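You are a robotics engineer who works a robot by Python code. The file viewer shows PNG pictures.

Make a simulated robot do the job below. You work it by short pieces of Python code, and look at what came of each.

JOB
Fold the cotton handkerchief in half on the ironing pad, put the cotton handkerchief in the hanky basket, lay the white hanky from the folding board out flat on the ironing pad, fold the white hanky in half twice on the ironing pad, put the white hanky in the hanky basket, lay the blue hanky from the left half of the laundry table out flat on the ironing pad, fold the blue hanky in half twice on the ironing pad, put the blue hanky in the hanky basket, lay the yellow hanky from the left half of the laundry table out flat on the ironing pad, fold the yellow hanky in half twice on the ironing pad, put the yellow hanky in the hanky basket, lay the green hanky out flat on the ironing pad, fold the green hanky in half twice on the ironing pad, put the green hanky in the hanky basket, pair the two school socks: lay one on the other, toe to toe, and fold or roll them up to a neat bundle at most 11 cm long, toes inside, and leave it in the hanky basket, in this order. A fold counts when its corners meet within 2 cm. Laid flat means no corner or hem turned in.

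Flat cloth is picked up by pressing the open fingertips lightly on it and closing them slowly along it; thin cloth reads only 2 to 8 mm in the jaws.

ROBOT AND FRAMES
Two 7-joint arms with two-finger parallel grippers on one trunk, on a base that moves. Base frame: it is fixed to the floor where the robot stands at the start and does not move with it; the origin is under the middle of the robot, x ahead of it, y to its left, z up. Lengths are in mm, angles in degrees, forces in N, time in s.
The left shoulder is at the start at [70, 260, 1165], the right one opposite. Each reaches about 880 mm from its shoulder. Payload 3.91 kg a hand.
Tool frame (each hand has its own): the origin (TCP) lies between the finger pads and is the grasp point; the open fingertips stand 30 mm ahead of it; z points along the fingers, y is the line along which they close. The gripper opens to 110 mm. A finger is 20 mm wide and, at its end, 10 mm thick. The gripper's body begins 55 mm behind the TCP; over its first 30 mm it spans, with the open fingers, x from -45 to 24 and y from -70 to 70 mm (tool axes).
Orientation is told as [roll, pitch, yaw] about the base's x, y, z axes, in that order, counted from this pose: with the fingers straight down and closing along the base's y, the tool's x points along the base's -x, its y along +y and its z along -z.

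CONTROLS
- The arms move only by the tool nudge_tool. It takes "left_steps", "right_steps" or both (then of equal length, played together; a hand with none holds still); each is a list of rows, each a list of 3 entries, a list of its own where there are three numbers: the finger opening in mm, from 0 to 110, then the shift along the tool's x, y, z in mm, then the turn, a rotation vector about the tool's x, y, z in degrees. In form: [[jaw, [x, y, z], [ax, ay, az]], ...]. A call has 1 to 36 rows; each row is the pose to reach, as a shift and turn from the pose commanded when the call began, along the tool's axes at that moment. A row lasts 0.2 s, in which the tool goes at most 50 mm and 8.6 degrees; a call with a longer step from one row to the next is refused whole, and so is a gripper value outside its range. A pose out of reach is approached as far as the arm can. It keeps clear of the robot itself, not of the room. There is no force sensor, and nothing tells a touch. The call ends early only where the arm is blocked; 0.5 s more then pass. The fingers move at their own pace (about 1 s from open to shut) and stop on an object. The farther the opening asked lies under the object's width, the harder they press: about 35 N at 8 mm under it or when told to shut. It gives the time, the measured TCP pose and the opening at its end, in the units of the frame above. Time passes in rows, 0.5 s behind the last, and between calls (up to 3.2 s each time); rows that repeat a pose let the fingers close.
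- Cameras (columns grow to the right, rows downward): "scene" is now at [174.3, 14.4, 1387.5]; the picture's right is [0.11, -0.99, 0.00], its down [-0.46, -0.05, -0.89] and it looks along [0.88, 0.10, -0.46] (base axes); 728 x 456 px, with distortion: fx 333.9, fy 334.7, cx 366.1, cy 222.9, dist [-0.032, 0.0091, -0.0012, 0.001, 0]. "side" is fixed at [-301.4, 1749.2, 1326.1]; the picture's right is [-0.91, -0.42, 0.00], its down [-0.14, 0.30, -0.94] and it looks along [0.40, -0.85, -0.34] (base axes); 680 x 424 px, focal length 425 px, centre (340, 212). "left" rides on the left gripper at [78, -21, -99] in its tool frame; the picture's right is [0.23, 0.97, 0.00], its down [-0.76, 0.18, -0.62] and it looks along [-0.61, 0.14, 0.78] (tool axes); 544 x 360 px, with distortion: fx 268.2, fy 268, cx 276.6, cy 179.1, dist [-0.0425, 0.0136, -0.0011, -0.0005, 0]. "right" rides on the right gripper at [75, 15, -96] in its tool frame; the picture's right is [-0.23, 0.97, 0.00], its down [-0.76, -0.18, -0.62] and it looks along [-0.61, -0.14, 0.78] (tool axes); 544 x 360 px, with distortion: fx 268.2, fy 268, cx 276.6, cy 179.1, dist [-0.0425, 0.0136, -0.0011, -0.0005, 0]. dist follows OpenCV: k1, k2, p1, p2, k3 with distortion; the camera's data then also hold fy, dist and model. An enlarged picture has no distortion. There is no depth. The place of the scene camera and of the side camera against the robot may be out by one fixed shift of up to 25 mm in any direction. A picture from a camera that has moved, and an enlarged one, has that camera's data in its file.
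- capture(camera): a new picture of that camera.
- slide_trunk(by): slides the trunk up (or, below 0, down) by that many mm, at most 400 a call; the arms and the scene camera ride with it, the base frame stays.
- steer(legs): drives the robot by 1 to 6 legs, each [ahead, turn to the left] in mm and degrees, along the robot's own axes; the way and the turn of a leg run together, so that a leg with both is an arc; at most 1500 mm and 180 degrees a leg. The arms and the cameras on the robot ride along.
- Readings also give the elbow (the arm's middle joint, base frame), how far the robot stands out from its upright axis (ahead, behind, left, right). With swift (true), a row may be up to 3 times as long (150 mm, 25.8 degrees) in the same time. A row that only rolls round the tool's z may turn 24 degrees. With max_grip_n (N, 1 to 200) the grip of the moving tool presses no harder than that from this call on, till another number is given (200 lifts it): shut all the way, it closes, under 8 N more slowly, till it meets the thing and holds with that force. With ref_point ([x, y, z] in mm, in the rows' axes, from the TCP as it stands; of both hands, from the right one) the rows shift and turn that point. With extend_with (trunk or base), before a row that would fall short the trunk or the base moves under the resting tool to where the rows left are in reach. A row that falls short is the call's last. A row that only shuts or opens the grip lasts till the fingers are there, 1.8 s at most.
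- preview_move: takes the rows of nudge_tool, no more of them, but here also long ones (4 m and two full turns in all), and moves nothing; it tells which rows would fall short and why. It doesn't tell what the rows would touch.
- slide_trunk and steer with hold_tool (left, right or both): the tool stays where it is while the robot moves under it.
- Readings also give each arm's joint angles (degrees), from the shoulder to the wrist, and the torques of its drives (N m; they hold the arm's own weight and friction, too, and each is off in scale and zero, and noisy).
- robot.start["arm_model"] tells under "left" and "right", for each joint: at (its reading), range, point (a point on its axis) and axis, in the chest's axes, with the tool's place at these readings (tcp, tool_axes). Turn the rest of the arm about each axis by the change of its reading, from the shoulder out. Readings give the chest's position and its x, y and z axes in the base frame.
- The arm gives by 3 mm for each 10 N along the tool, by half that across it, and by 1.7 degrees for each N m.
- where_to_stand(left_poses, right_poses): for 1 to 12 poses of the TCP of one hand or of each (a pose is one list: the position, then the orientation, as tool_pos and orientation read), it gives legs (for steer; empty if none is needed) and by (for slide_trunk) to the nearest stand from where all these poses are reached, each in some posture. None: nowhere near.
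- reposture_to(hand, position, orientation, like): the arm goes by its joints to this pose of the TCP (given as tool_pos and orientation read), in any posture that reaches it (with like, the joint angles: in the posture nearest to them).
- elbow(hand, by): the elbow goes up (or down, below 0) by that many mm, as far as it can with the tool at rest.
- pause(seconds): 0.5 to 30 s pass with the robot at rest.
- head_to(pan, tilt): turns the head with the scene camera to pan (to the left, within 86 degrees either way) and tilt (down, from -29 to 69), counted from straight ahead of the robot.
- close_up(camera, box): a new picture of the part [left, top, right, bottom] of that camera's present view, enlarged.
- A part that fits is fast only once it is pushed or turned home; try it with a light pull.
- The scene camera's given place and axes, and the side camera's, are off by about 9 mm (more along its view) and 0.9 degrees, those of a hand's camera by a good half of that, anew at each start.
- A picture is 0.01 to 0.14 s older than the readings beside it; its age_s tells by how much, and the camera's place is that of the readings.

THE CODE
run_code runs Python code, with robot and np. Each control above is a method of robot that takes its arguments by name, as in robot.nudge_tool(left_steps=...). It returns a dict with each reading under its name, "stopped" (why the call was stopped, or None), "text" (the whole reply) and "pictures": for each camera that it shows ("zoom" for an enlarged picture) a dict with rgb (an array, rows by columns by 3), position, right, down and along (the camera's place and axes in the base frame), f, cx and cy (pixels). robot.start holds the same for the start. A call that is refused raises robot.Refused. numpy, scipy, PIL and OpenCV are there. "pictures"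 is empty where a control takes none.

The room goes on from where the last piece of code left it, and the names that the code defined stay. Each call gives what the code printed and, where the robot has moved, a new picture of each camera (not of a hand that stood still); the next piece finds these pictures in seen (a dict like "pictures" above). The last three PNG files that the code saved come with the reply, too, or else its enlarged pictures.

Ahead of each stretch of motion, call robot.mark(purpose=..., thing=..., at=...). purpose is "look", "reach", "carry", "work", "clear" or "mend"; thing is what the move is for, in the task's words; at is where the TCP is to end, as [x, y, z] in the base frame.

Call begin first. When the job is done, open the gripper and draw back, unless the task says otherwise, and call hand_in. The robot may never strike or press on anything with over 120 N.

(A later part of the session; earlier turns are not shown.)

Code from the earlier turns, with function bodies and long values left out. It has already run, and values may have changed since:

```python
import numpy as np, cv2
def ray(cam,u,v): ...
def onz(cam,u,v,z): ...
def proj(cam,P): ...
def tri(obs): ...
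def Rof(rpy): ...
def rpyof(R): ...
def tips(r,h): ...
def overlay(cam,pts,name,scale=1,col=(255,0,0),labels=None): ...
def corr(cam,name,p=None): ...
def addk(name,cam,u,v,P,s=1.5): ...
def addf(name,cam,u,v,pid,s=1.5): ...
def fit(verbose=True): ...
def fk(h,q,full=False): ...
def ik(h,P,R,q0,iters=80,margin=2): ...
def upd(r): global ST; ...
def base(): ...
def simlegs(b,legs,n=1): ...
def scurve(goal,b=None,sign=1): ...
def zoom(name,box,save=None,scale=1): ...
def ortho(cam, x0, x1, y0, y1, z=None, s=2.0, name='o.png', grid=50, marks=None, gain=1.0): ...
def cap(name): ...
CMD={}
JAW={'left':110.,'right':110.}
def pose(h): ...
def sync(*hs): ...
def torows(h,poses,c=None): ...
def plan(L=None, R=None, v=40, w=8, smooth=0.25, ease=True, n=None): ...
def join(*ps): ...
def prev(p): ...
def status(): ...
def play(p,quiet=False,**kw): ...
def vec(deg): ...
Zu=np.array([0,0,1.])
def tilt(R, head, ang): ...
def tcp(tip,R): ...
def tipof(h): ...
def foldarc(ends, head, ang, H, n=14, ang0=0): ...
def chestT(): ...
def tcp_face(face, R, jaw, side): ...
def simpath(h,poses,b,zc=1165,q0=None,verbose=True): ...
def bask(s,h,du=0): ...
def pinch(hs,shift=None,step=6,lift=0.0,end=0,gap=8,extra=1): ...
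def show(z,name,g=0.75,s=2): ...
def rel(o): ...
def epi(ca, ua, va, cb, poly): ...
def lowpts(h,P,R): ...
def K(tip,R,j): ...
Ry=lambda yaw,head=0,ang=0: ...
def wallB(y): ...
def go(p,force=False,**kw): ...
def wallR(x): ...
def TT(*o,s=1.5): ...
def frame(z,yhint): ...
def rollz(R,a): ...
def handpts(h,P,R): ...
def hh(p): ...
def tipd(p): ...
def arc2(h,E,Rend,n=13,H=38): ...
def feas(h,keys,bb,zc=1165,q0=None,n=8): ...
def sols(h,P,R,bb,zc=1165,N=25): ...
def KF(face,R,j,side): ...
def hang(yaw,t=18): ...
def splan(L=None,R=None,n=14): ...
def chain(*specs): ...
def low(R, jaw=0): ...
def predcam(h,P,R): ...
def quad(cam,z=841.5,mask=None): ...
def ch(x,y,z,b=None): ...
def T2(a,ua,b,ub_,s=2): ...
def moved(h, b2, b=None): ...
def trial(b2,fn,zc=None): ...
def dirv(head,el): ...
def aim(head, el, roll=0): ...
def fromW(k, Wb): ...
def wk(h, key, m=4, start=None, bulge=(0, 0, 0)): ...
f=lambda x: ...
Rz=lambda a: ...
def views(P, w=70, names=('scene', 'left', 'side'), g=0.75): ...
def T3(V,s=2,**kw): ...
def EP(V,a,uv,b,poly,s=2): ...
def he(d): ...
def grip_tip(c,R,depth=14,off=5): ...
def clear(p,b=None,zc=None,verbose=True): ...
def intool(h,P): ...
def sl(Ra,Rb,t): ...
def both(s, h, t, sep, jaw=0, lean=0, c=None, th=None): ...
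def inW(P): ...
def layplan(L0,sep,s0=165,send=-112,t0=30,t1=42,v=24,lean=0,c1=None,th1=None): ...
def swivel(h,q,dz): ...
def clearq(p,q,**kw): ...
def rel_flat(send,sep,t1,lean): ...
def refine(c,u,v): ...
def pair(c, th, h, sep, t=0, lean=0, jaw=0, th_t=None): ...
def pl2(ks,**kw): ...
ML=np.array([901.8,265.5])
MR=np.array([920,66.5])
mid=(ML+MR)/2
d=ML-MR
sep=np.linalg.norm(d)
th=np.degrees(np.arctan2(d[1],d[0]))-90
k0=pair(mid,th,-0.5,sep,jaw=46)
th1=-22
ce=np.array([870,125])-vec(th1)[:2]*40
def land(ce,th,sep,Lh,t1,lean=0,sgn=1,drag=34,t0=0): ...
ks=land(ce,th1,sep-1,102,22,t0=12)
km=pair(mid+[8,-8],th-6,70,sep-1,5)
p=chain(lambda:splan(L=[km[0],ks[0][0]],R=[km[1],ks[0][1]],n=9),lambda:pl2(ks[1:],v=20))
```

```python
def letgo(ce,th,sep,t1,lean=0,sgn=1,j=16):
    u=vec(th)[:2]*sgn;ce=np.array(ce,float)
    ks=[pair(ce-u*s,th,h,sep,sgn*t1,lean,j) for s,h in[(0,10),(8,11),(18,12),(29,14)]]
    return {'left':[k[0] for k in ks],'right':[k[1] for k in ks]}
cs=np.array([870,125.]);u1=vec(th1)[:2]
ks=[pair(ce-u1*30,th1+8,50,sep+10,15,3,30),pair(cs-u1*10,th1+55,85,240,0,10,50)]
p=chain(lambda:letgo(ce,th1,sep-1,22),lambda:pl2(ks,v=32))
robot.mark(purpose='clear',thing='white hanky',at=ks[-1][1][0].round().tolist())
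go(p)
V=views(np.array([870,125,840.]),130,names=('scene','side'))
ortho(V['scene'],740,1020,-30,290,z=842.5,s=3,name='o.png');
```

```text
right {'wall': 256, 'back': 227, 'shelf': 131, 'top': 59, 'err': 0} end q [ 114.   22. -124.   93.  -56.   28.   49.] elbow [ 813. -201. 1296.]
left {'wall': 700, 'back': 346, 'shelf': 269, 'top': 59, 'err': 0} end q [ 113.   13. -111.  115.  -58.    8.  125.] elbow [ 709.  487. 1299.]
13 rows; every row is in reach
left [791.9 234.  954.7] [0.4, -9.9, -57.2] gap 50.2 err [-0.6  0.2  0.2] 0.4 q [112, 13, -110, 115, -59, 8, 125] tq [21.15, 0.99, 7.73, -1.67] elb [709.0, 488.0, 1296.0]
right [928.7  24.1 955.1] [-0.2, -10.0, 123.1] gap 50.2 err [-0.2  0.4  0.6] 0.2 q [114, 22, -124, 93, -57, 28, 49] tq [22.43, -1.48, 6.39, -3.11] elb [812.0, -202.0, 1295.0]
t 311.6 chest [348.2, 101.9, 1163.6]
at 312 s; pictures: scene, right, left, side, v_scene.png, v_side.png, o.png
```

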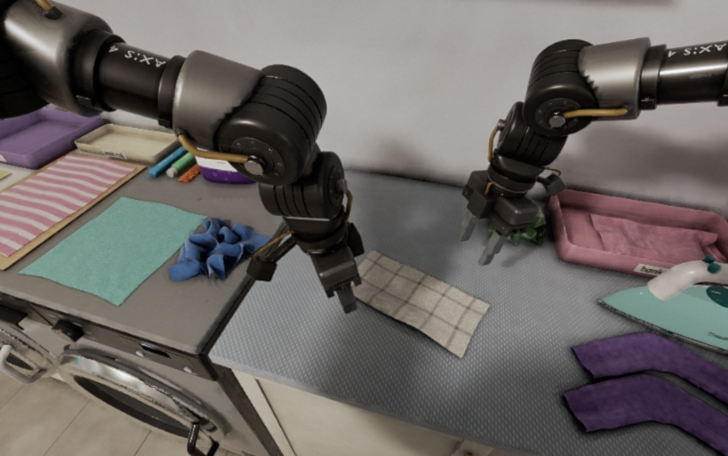

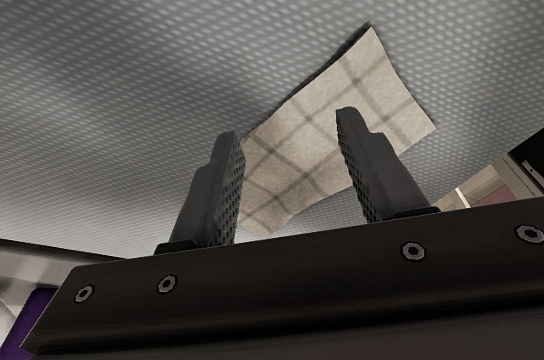

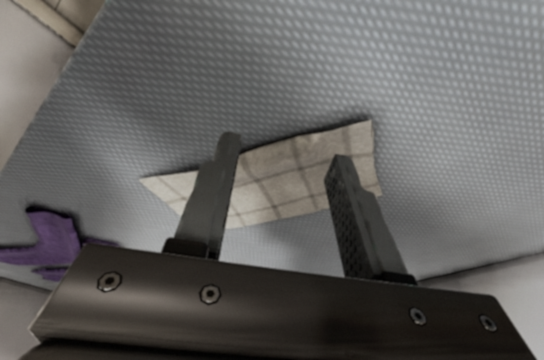

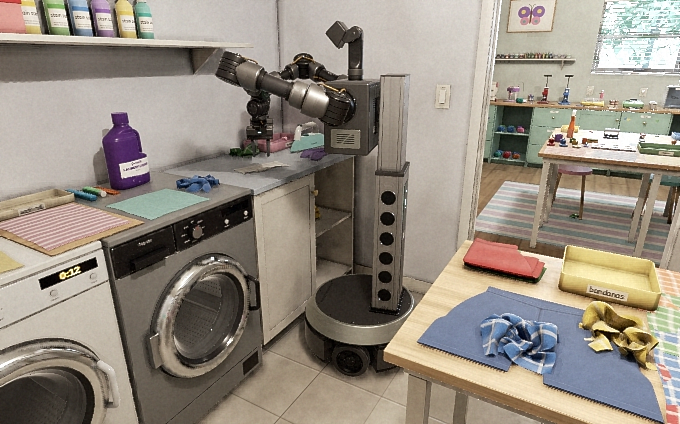

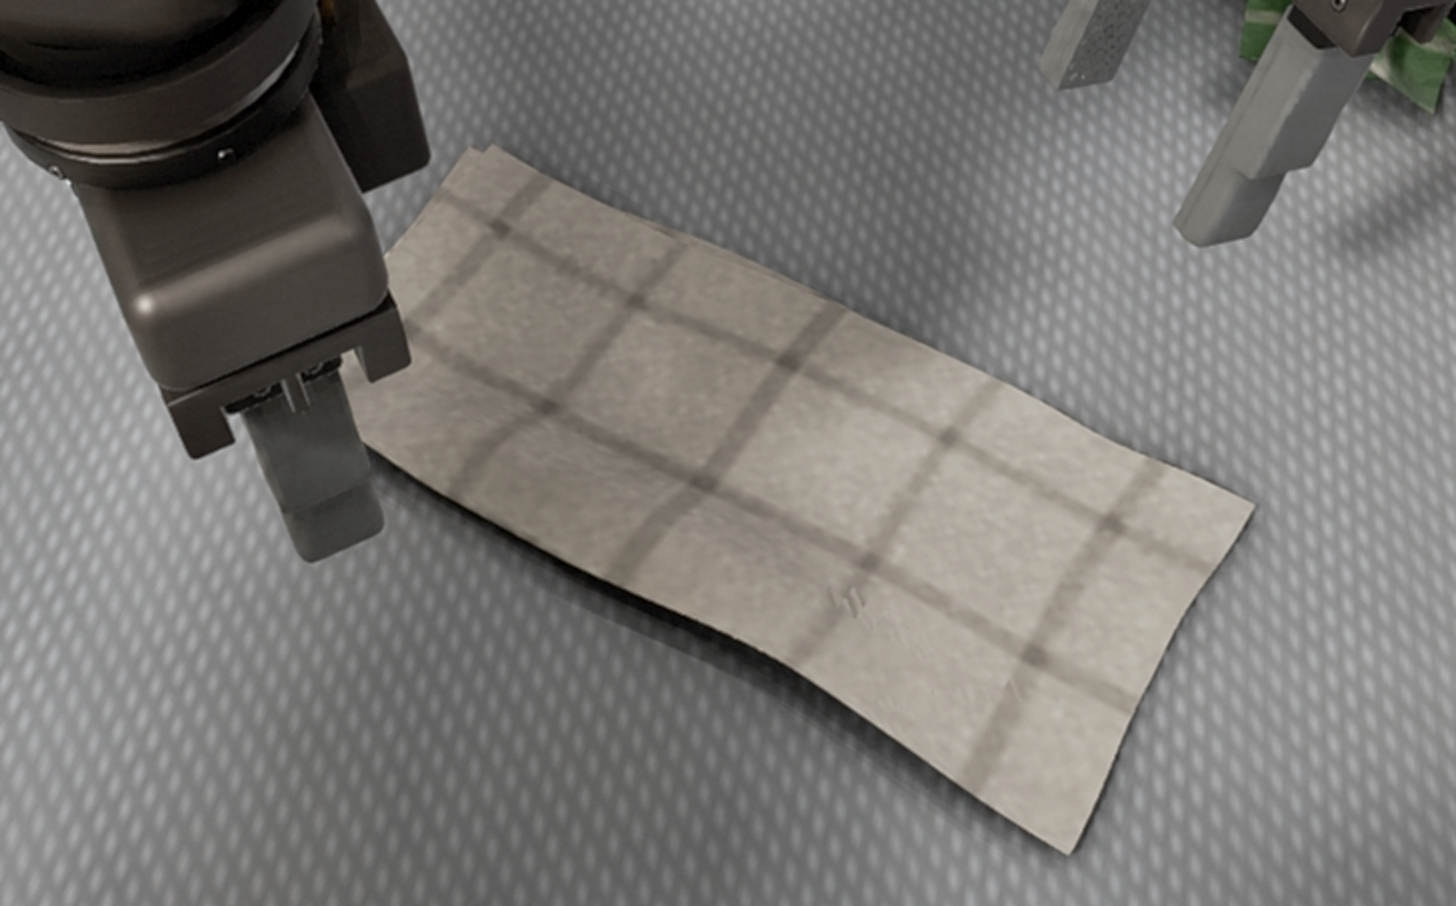

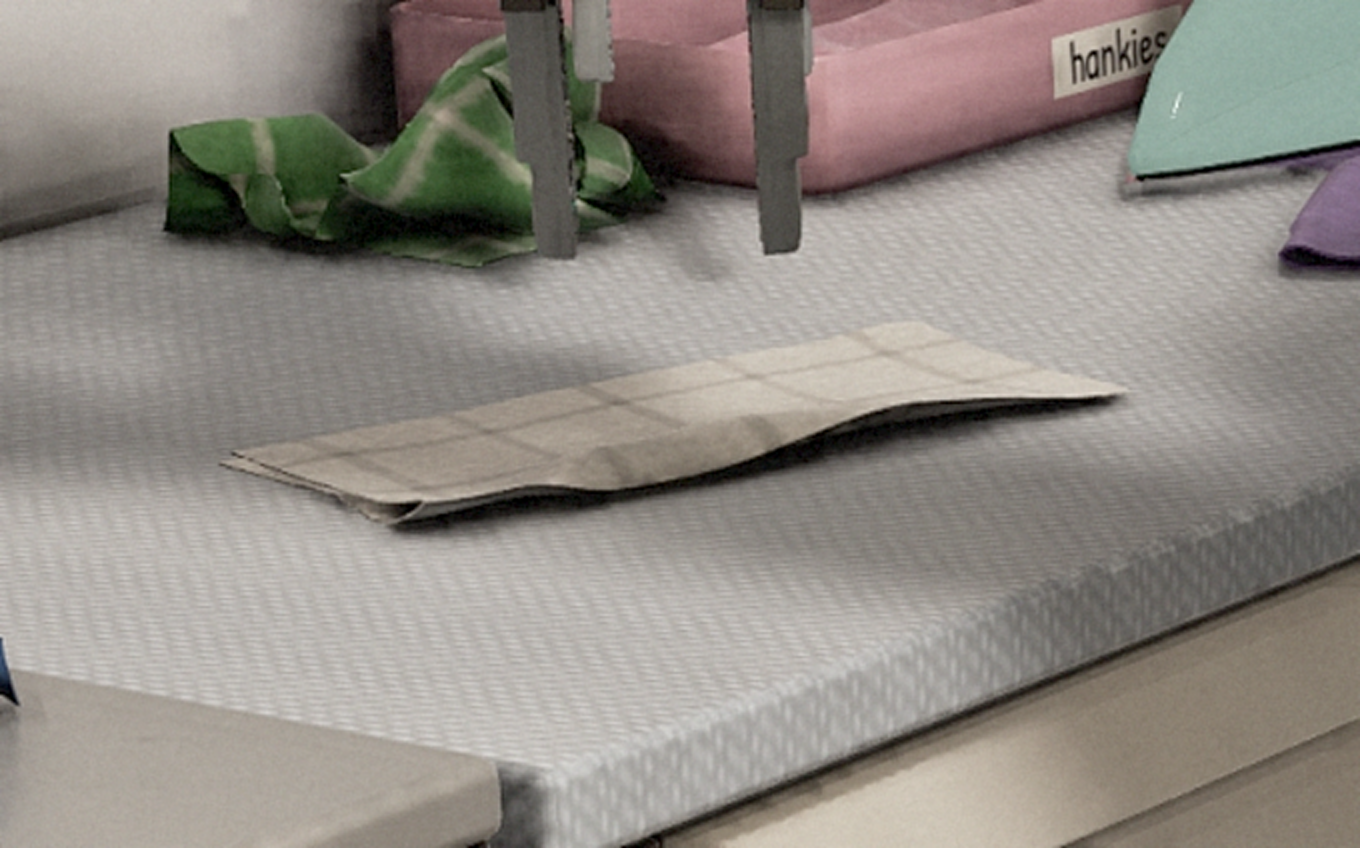

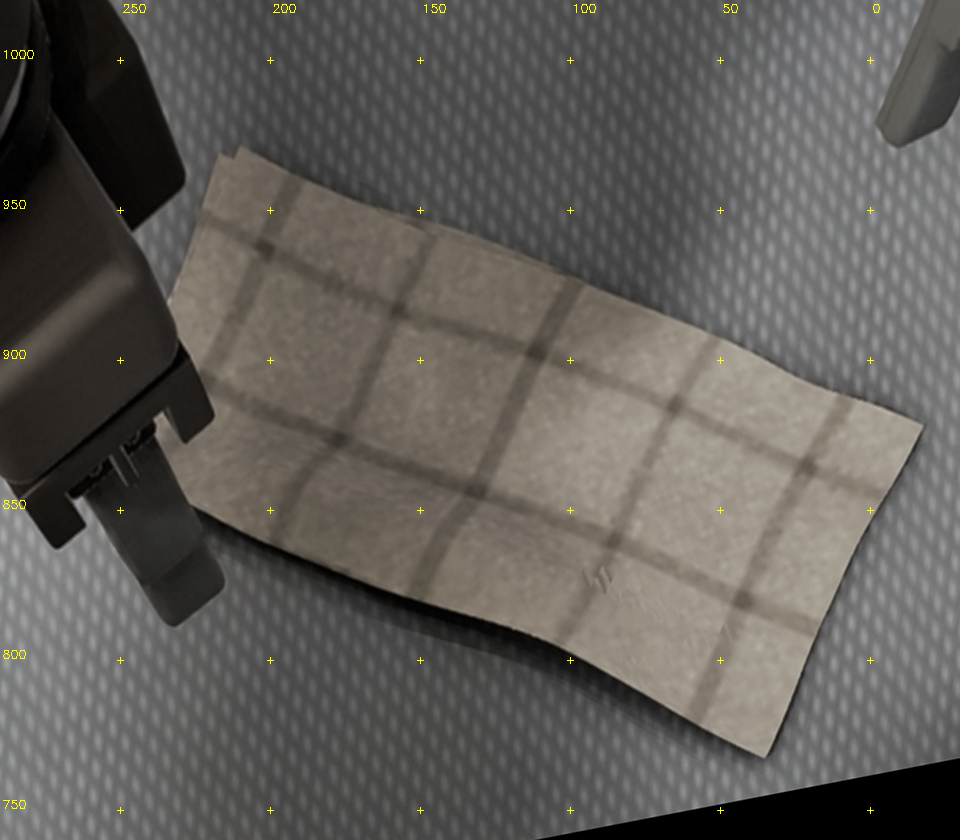

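```python
lc=cap('left');NLc=onz(lc,372,120,846);NRc=onz(lc,139,179,846);print(NLc,NRc,onz(V['scene'],1070/2,855/2,846))
FLc=onz(V['scene'],485/2,147/2,843.5);FRc=onz(V['scene'],1255/2,507/2,843.5);NRc=onz(V['scene'],1070/2,855/2,846)
mn=(NLc+NRc)[:2]/2;mf=(FLc+FRc)[:2]/2;cs=(mn+mf)/2;d=mf-mn;th2=np.degrees(np.arctan2(d[1],d[0]))+90;print(mn,mf,cs,th2,np.linalg.norm(d))
def pinch2(c,th,h,sep,lean,j0=46,n=7):
    ks=[pair(c,th,h,sep+0.5*i,0,lean,max(0,j0*(1-i/n))) for i in range(1,n+2)]
    return {'left':[k[0] for k in ks],'right':[k[1] for k in ks]}
LN=15;sep2=76
for off,t1 in[(40,20),(60,15),(60,8)]:
    ce2=cs+vec(th2)[:2]*(off-144);ks=land(ce2,th2,sep2+4,102,t1,LN);km=pair(cs+vec(th2)[:2]*off*0.3,th2,70,sep2+4,0,LN)
    p=chain(lambda:pl2([pair(cs,th2-8,45,sep2+30,0,LN,46),pair(cs,th2,20,sep2,0,LN,46),pair(cs,th2,3,sep2,0,LN,46)],v=24),lambda:pinch2(cs,th2,3,sep2,LN),
            lambda:splan(L=[km[0],ks[0][0]],R=[km[1],ks[0][1]],n=7),lambda:pl2(ks[1:],v=22),lambda:letgo(ce2,th2,sep2+4,t1,LN))
    print(off,t1,min(hh(p)));clear(p);prev(p)
```

```text
[866.19590304 259.54384727 846.        ] [766.94517924  38.96467775 846.        ] [765.32637903  35.25513775 846.        ]
[815.76114103 147.39949251] [922.46470602  96.88851721] [869.11292353 122.14400486] 64.66821869926748 118.05511173874832
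40 20 35
right {'wall': 142, 'back': 197, 'shelf': 111, 'top': 53, 'err': 0} end q [ 108.   42. -128.  115.  -38.   12.   14.] elbow [ 786. -326. 1236.]
left {'wall': 443, 'back': 355, 'shelf': 236, 'top': 53, 'err': 45} end q [  95.  -23. -100.   94.  -84.  -15.  167.] elbow [ 734.  256. 1186.]
36 rows; left hand would fall short: row 30, 31, 32, 33, 34, 35, 36 (row 30: joint 2, 5 at its end (1 is at the shoulder); short by 11.0 mm and 1.0 degrees; no clear posture reaches the last pose from here; it does with the tool turned by [-13.0, 7.0, -4.0] degrees about the base axes; with extend_with the robot looks for a place from which the rows are in reach)
60 15 35
right {'wall': 182, 'back': 190, 'shelf': 111, 'top': 61, 'err': 0} end q [ 108.   36. -127.  110.  -41.   15.   17.] elbow [ 803. -287. 1245.]
left {'wall': 471, 'back': 348, 'shelf': 230, 'top': 61, 'err': 19} end q [  96.  -23. -101.   93.  -84.  -13.  168.] elbow [ 734.  256. 1190.]
36 rows; left hand would fall short: row 34, 35, 36 (row 34: joint 2, 5 at its end (1 is at the shoulder); short by 10.0 mm and 0.0 degrees; no clear posture reaches the last pose from here; it does with the tool turned by [-13.0, 7.0, -4.0] degrees about the base axes; with extend_with the robot looks for a place from which the rows are in reach)
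60 8 35
right {'wall': 216, 'back': 190, 'shelf': 111, 'top': 71, 'err': 0} end q [ 109.   30. -128.  107.  -45.   19.   20.] elbow [ 812. -254. 1256.]
left {'wall': 486, 'back': 348, 'shelf': 230, 'top': 71, 'err': 0} end q [  98.  -23. -103.   92.  -79.  -10.  169.] elbow [ 733.  256. 1203.]
36 rows; every row is in reach
at 312 s; pictures: scene, side
```

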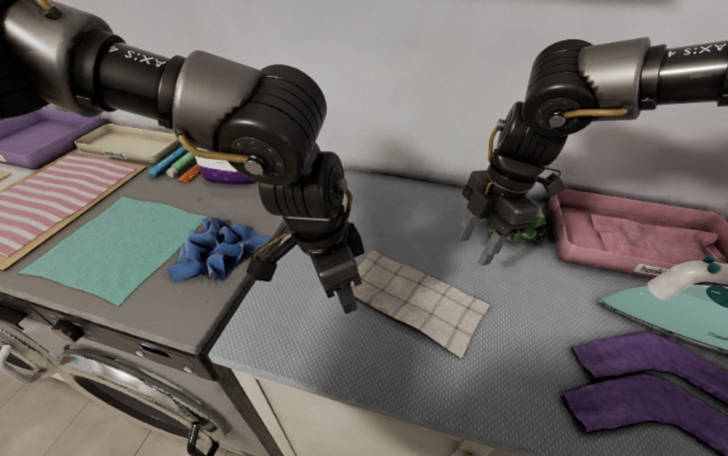

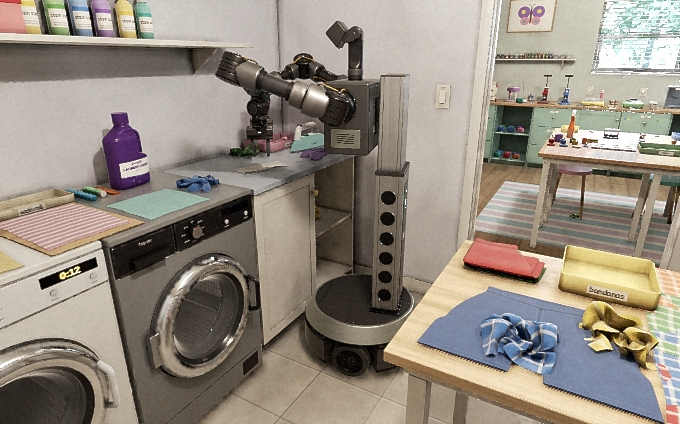

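```python
def fold2plan(cs,th2,start,th3,t1,LN=15,sep2=76,Lh=102):
    ce2=np.array(start)-vec(th3)[:2]*(Lh+42);ks=land(ce2,th3,sep2+4,Lh,t1,LN);km=pair(cs+(np.array(start)-cs)*0.3,th2+(th3-th2)*0.25,70,sep2+4,0,LN)
    a=lambda:pl2([pair(cs,th2-8,45,sep2+30,0,LN,46),pair(cs,th2,20,sep2,0,LN,46),pair(cs,th2,3,sep2,0,LN,46)],v=24)
    return ce2,[a,lambda:pinch2(cs,th2,3,sep2,LN),lambda:splan(L=[km[0],ks[0][0]],R=[km[1],ks[0][1]],n=7),lambda:pl2(ks[1:],v=22),lambda:letgo(ce2,th3,sep2+4,t1,LN)]
for start,th3,t1 in[((900,195),48,14),((915,190),40,14),((925,180),30,16)]:
    ce2,fs=fold2plan(cs,th2,start,th3,t1);p=chain(*fs)
    print(start,th3,ce2.round(),min(hh(p)));clear(p);prev(p)
```

```text
(900, 195) 48 [804.  88.] 35
right {'wall': 195, 'back': 210, 'shelf': 110, 'top': 63, 'err': 0} end q [ 105.   34. -121.  122.  -44.   -0.   44.] elbow [ 810. -275. 1232.]
left {'wall': 540, 'back': 324, 'shelf': 216, 'top': 63, 'err': 0} end q [ 107.  -19. -112.  112.  -69.  -13.  167.] elbow [ 729.  276. 1254.]
36 rows; every row is in reach
(915, 190) 40 [805.  97.] 35
right {'wall': 202, 'back': 208, 'shelf': 105, 'top': 63, 'err': 0} end q [ 104.   33. -119.  125.  -46.   -5.   55.] elbow [ 814. -269. 1228.]
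left {'wall': 564, 'back': 300, 'shelf': 198, 'top': 63, 'err': 0} end q [ 107.  -15. -113.  116.  -66.  -16.  158.] elbow [ 735.  305. 1256.]
36 rows; every row is in reach
(925, 180) 30 [800. 108.] 35
right {'wall': 215, 'back': 209, 'shelf': 102, 'top': 60, 'err': 0} end q [ 102.   31. -117.  130.  -48.  -15.   70.] elbow [ 819. -256. 1223.]
left {'wall': 591, 'back': 279, 'shelf': 181, 'top': 60, 'err': 0} end q [ 107.  -12. -115.  121.  -63.  -20.  148.] elbow [ 737.  328. 1261.]
38 rows; every row is in reach
at 312 s; pictures: scene, side
```

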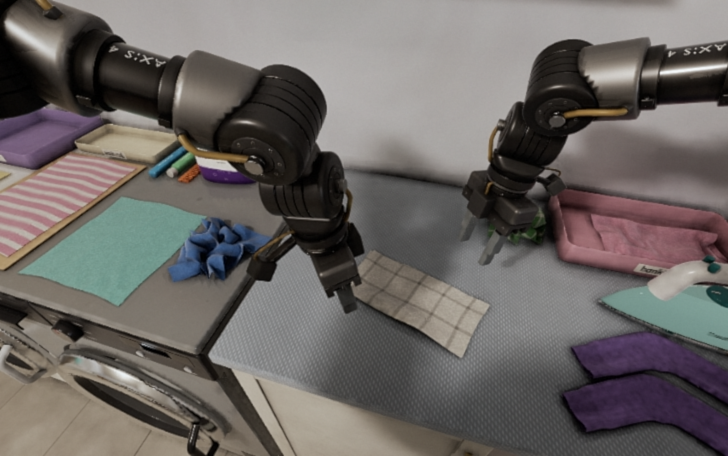

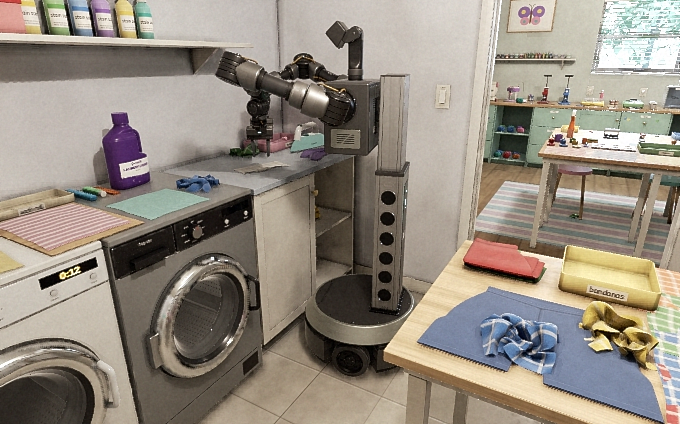

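```python
th3=42;t1=14;ce2,fs=fold2plan(cs,th2,(915,190),th3,t1)
p=chain(*fs[:2])
robot.mark(purpose='reach',thing='white hanky',at=p['right'][-1][0].round().tolist())
go(p,max_grip_n=20)
V=views(np.array([*cs,850.]),70,names=('side','left','right'))
```

```text
right {'wall': 278, 'back': 211, 'shelf': 135, 'top': 75, 'err': 0} end q [ 105.    7. -130.   80.  -49.   35.   22.] elbow [ 831. -104. 1241.]
left {'wall': 605, 'back': 368, 'shelf': 266, 'top': 75, 'err': 0} end q [ 101.   -3. -112.  102.  -60.   -8.  159.] elbow [ 747.  385. 1224.]
15 rows; every row is in reach
left [825.7 142.8 873.1] [-0.2, -15.3, -25.3] gap 1.9 err [-0.2  0.2  1.1] 0.4 q [101, -3, -112, 102, -60, -8, 159] tq [19.76, 1.67, 7.12, 0.9] elb [747.0, 386.0, 1226.0]
right [911.1 103.  873.5] [-0.2, -15.2, 154.9] gap 2.2 err [-1.2  1.3  1.5] 0.3 q [104, 8, -127, 79, -52, 34, 20] tq [22.95, 0.98, 3.91, -3.84] elb [832.0, -107.0, 1236.0]
t 322.3 chest [347.8, 102.1, 1163.7]
at 322 s; pictures: scene, right, left, side, v_side.png, v_left.png, v_right.png
```

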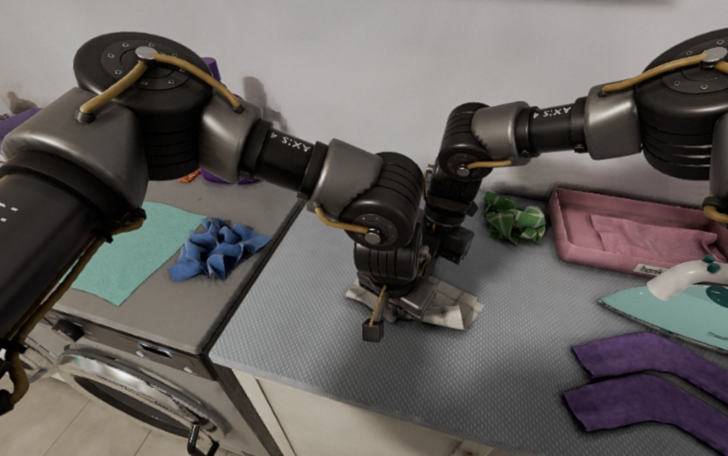

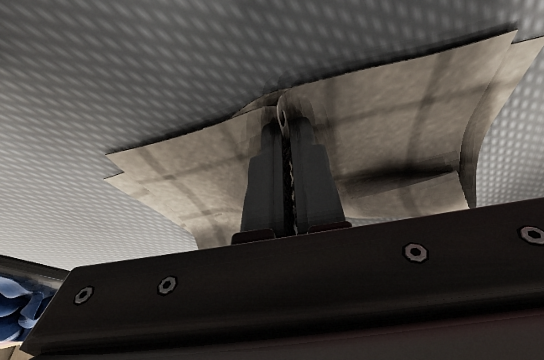

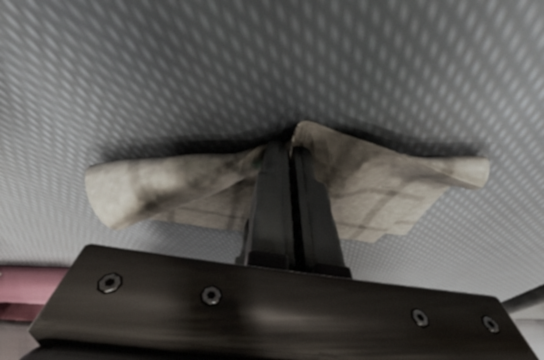

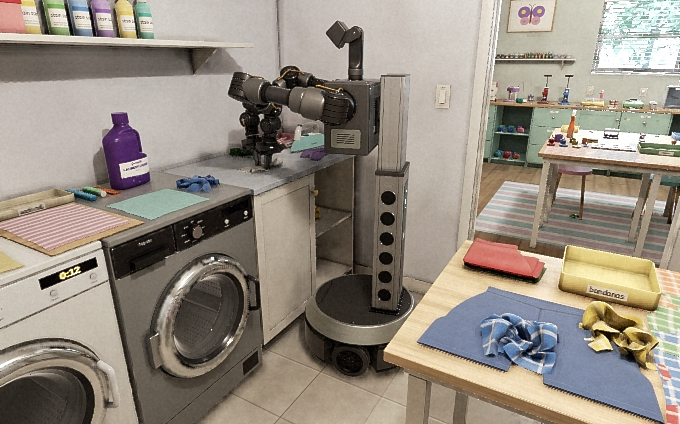

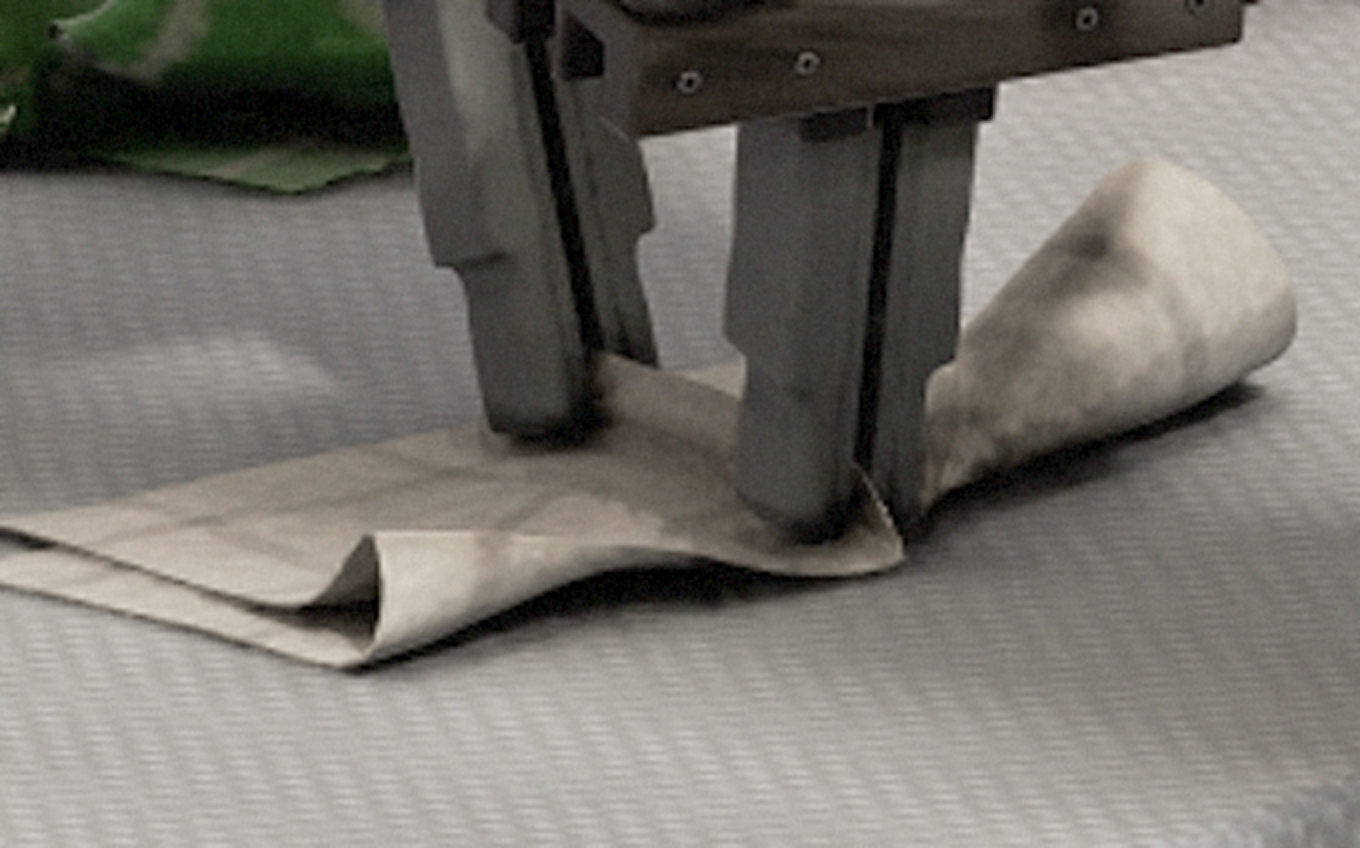

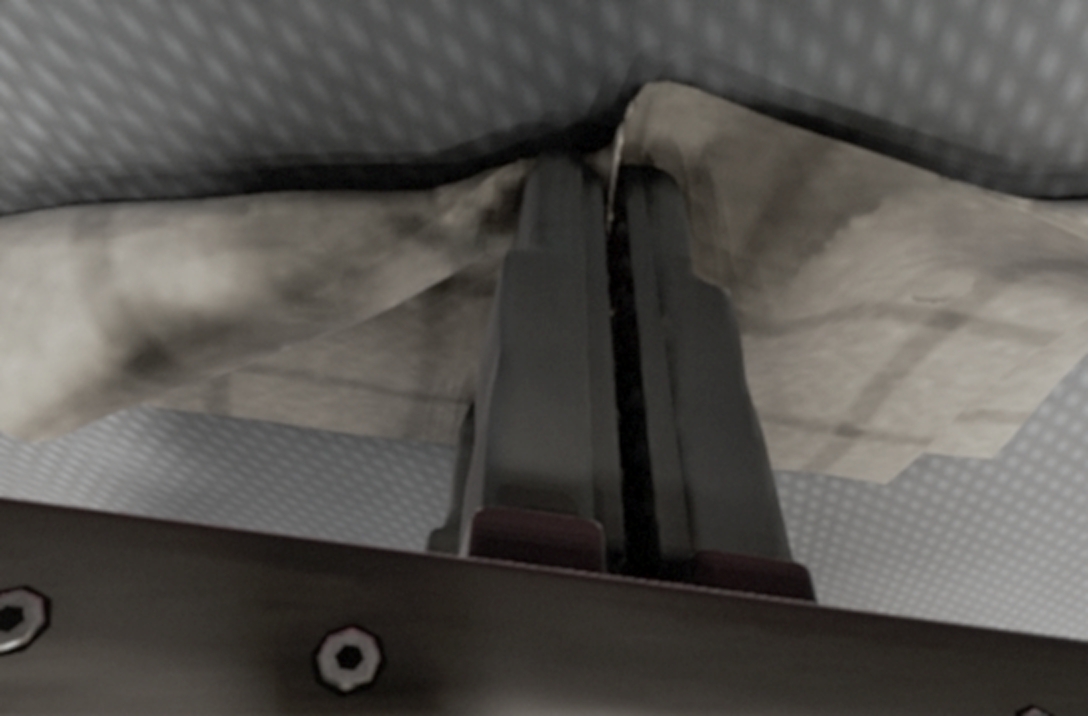

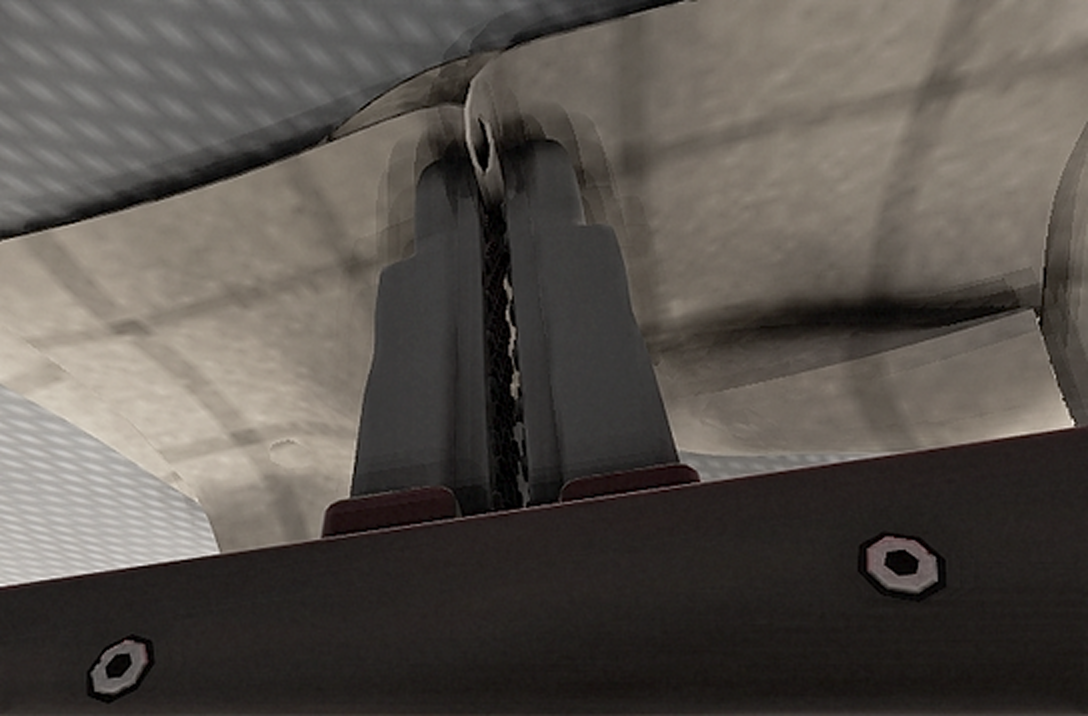

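```python
rc=cap('right');TR=tipof('right');ud=vec(th2-90);vd=vec(th2)
def loc(P): d=np.array(P)-TR;return np.array([d@ud,d@vd]).round(1)
for nm,uv in dict(l1=(328,138),l2=(400,82),l3=(470,58),l4=(505,48),u0=(465,103),u1=(400,112),u2=(200,180),u3=(600,22)).items(): print(nm,loc(onz(V['right'],uv[0]/2,uv[1]/2,842)))
for nm,uv in dict(uL=(106,153),lL=(104,179),uR=(517,30),lR=(544,38)).items(): print(nm,loc(onz(rc,*uv,842)))
ortho(rc,820,1010,-10,220,z=842,s=4.5,name='o.png',gain=1.8,marks=[TR]);
z1=corr(zoom('right',[200,60,360,150]),'right');show(z1,'z1.png',0.5,2)
```

```text
l1 [17.5 24.4]
l2 [24.6 11. ]
l3 [26.   0.2]
l4 [26.4 -4.9]
u0 [18.5  2.6]
u1 [19.4 12.4]
u2 [14.7 47. ]
u3 [ 27.1 -18.4]
uL [11.7 98.6]
lL [ -7.7 115.7]
uR [ 30.4 -96.6]
lR [  24.2 -109.8]
at 322 s; pictures: o.png, z1.png
```

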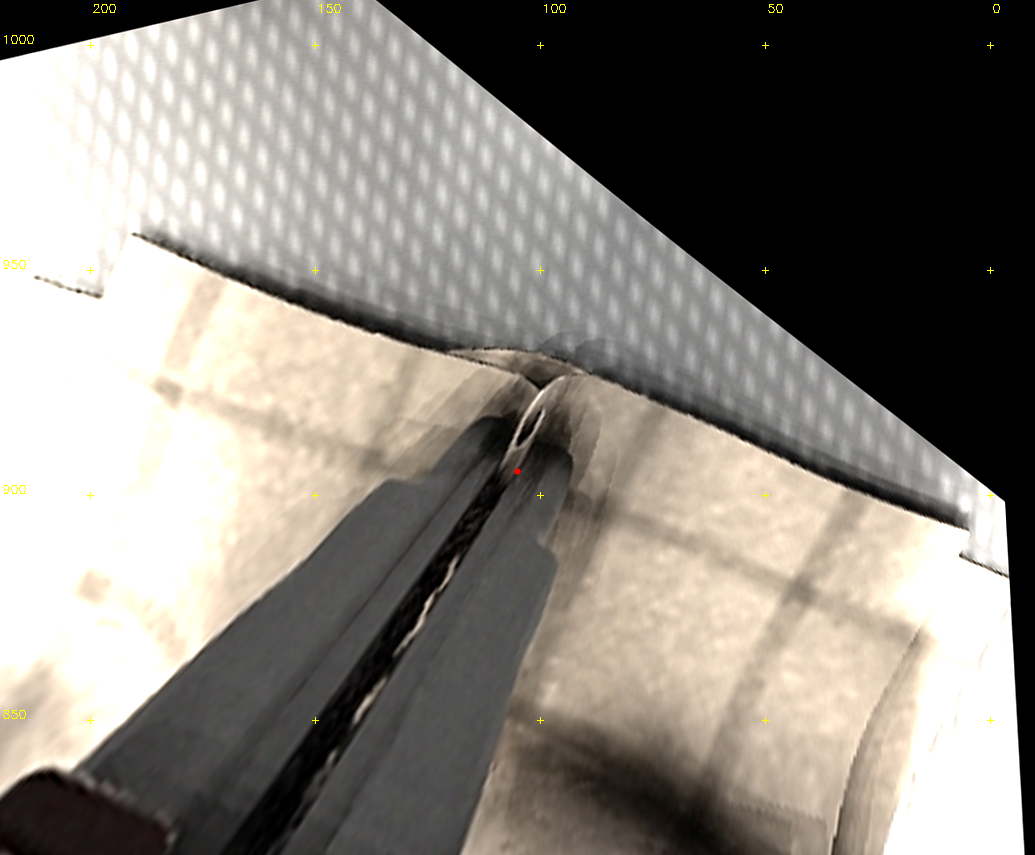

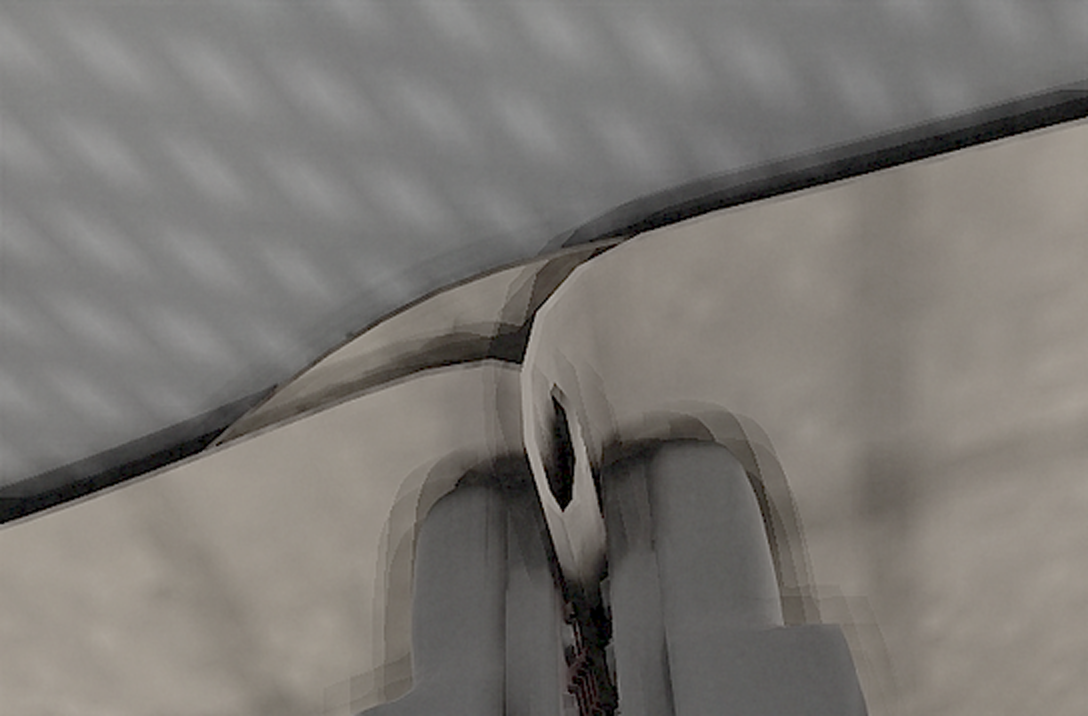

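```python
def shifted(h,d,j=None): P,R=CMD[h];return (P+np.array(d,float),R,JAW[h] if j is None else j)
robot.mark(purpose='mend',thing='white hanky',at=shifted('right',-14*ud)[0].round().tolist())
p=chain(lambda:plan(L=[shifted('left',-14*ud)],R=[shifted('right',-14*ud)],v=5),
        lambda:{'right':[shifted('right',Zu*4,0),shifted('right',Zu*5,40),shifted('right',Zu*9+ud*10,40),shifted('right',Zu*10+ud*20,40)]})
go(p)
rc=cap('right')
ortho(rc,820,1010,-10,220,z=842,s=4.5,name='o.png',gain=1.5,marks=[tipof('right')]);
V=views(np.array([*cs,850.]),70,names=('side','right'))
```

```text
right {'wall': 338, 'back': 206, 'shelf': 156, 'top': 75, 'err': 0} end q [ 105.    8. -128.   78.  -52.   35.   19.] elbow [ 831. -107. 1242.]
left {'wall': 607, 'back': 372, 'shelf': 270, 'top': 75, 'err': 0} end q [ 101.   -2. -112.  105.  -60.   -9.  161.] elbow [ 746.  391. 1227.]
9 rows; every row is in reach
left [813.6 148.7 873. ] [-0.2, -15.2, -25.3] gap 1.9 err [0.3 0.1 1. ] 0.3 q [101, -2, -112, 105, -60, -9, 161] tq [20.91, 1.73, 6.56, -0.04] elb [747.0, 392.0, 1227.0]
right [917.6  99.7 882.3] [-0.2, -15.1, 154.9] gap 40.2 err [-0.1  0.6  0.3] 0.3 q [105, 8, -127, 78, -53, 35, 19] tq [24.63, 0.79, 5.37, -3.15] elb [831.0, -108.0, 1241.0]
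t 324.6 chest [348.1, 102.2, 1163.6]
at 325 s; pictures: scene, right, left, side, o.png, v_side.png, v_right.png
```

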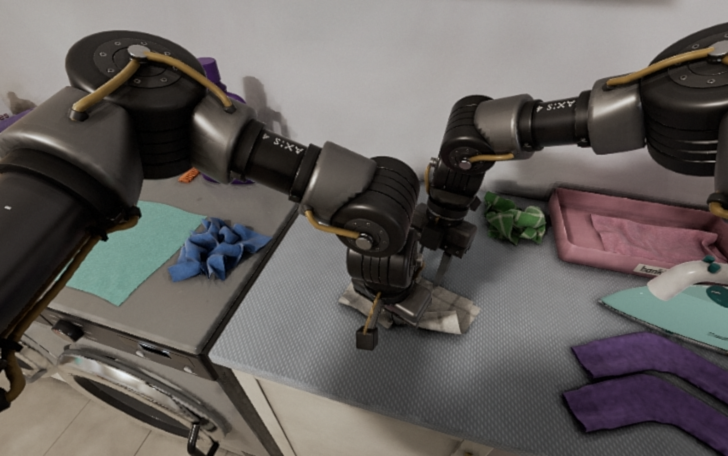

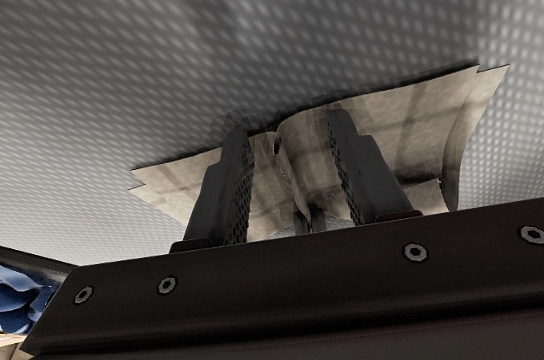

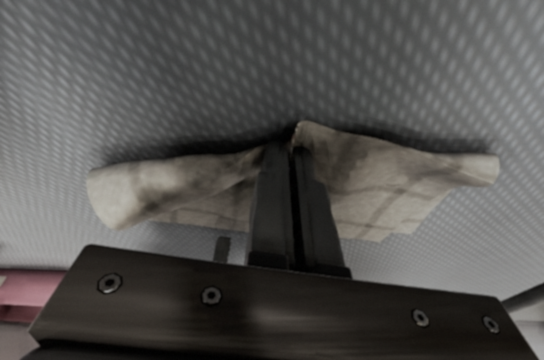

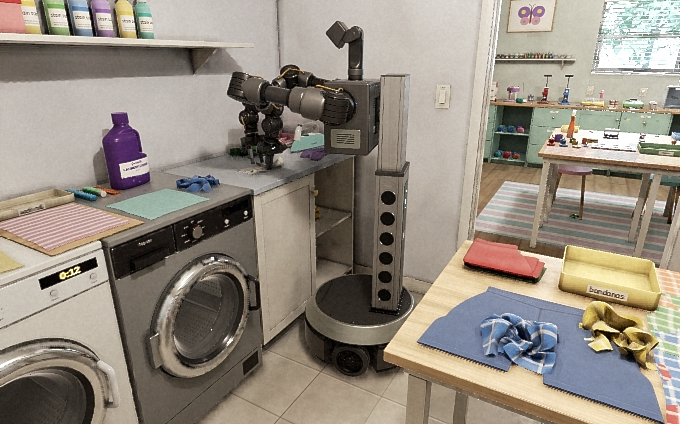

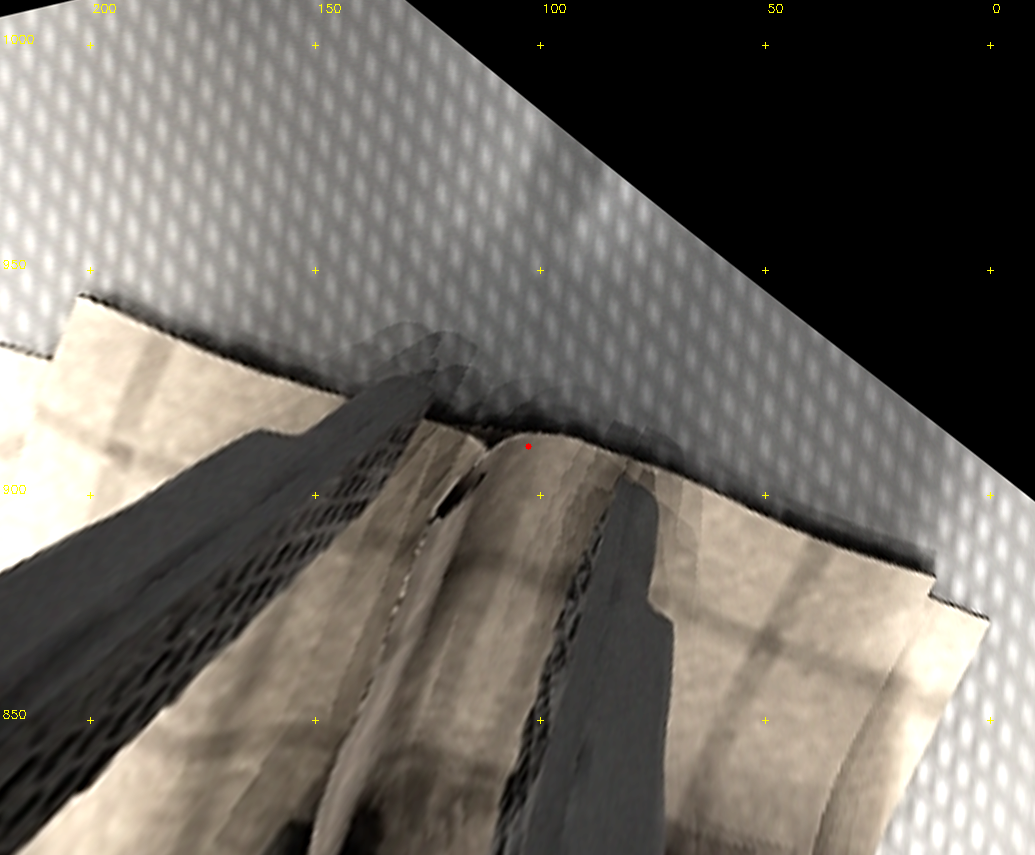

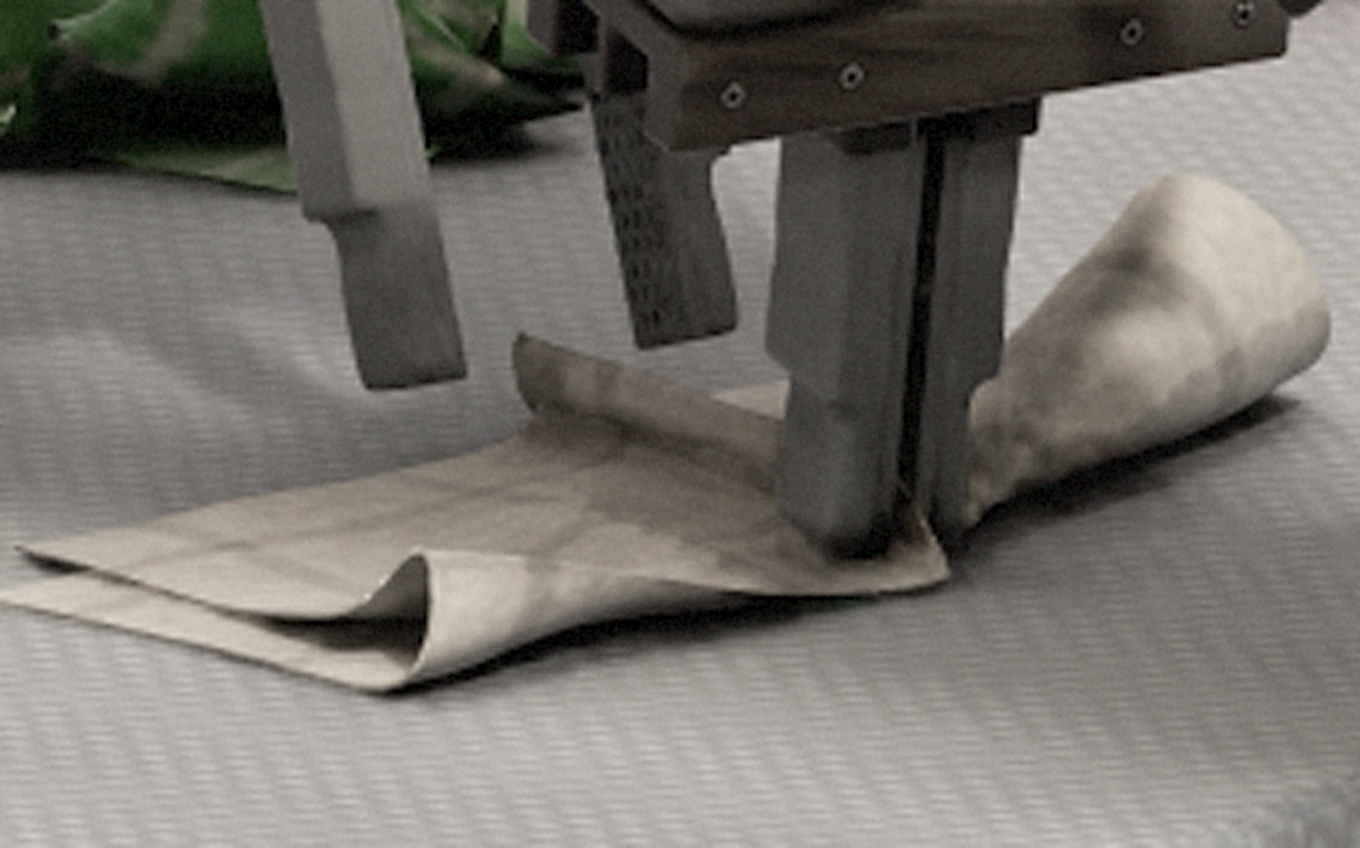

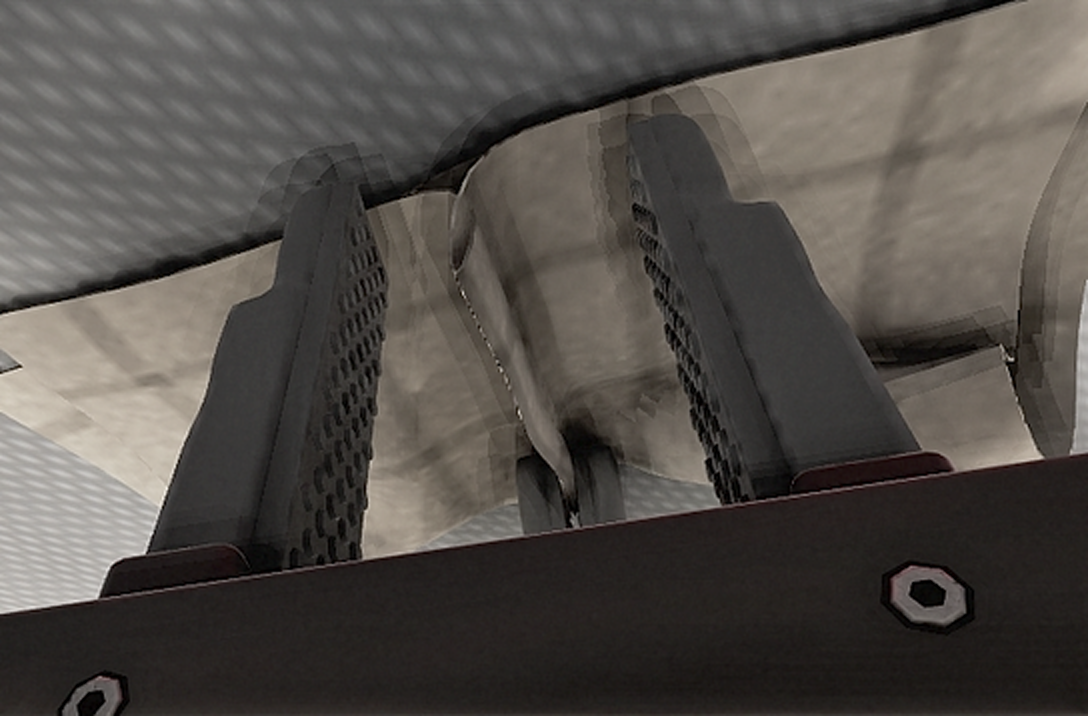

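```python
TL=tipof('left');RLp=tilt(CMD['left'][1],th2-90,25)
robot.mark(purpose='mend',thing='white hanky',at=tcp(TL+Zu*12,RLp).round().tolist())
p=plan(L=[K(TL+Zu*12,RLp,0)],v=10,w=6);print(hh(p));go(p)
rc=cap('right')
V=views(np.array([*cs,855.]),70,names=('side','right'))
ortho(rc,820,1010,-10,220,z=842,s=4.5,name='o.png',gain=1.5,marks=[tipof('right')]);
```

```text
[65, 74, 79, 80, 81, 81]
left {'wall': 613, 'back': 387, 'shelf': 271, 'top': 34, 'err': 0} end q [  99.    1. -116.  122.  -56.  -46.  169.] elbow [ 747.  416. 1207.]
6 rows; every row is in reach
left [802.8 154.  878. ] [-0.1, -39.8, -25.4] gap 1.9 err [-0.1  0.5  0. ] 0.3 q [98, 2, -116, 122, -56, -46, 169] tq [21.46, 0.01, 7.31, 0.27] elb [747.0, 418.0, 1206.0]
right [917.6  99.4 882.2] [-0.2, -15.1, 154.9] gap 40.2 err [-0.1  0.3  0.2] 0.3 q [104, 8, -127, 78, -53, 35, 19] tq [24.76, 0.42, 5.38, -3.19] elb [832.0, -108.0, 1242.0]
t 326.3 chest [348.3, 102.0, 1165.1]
at 326 s; pictures: scene, left, side, v_side.png, v_right.png, o.png
```

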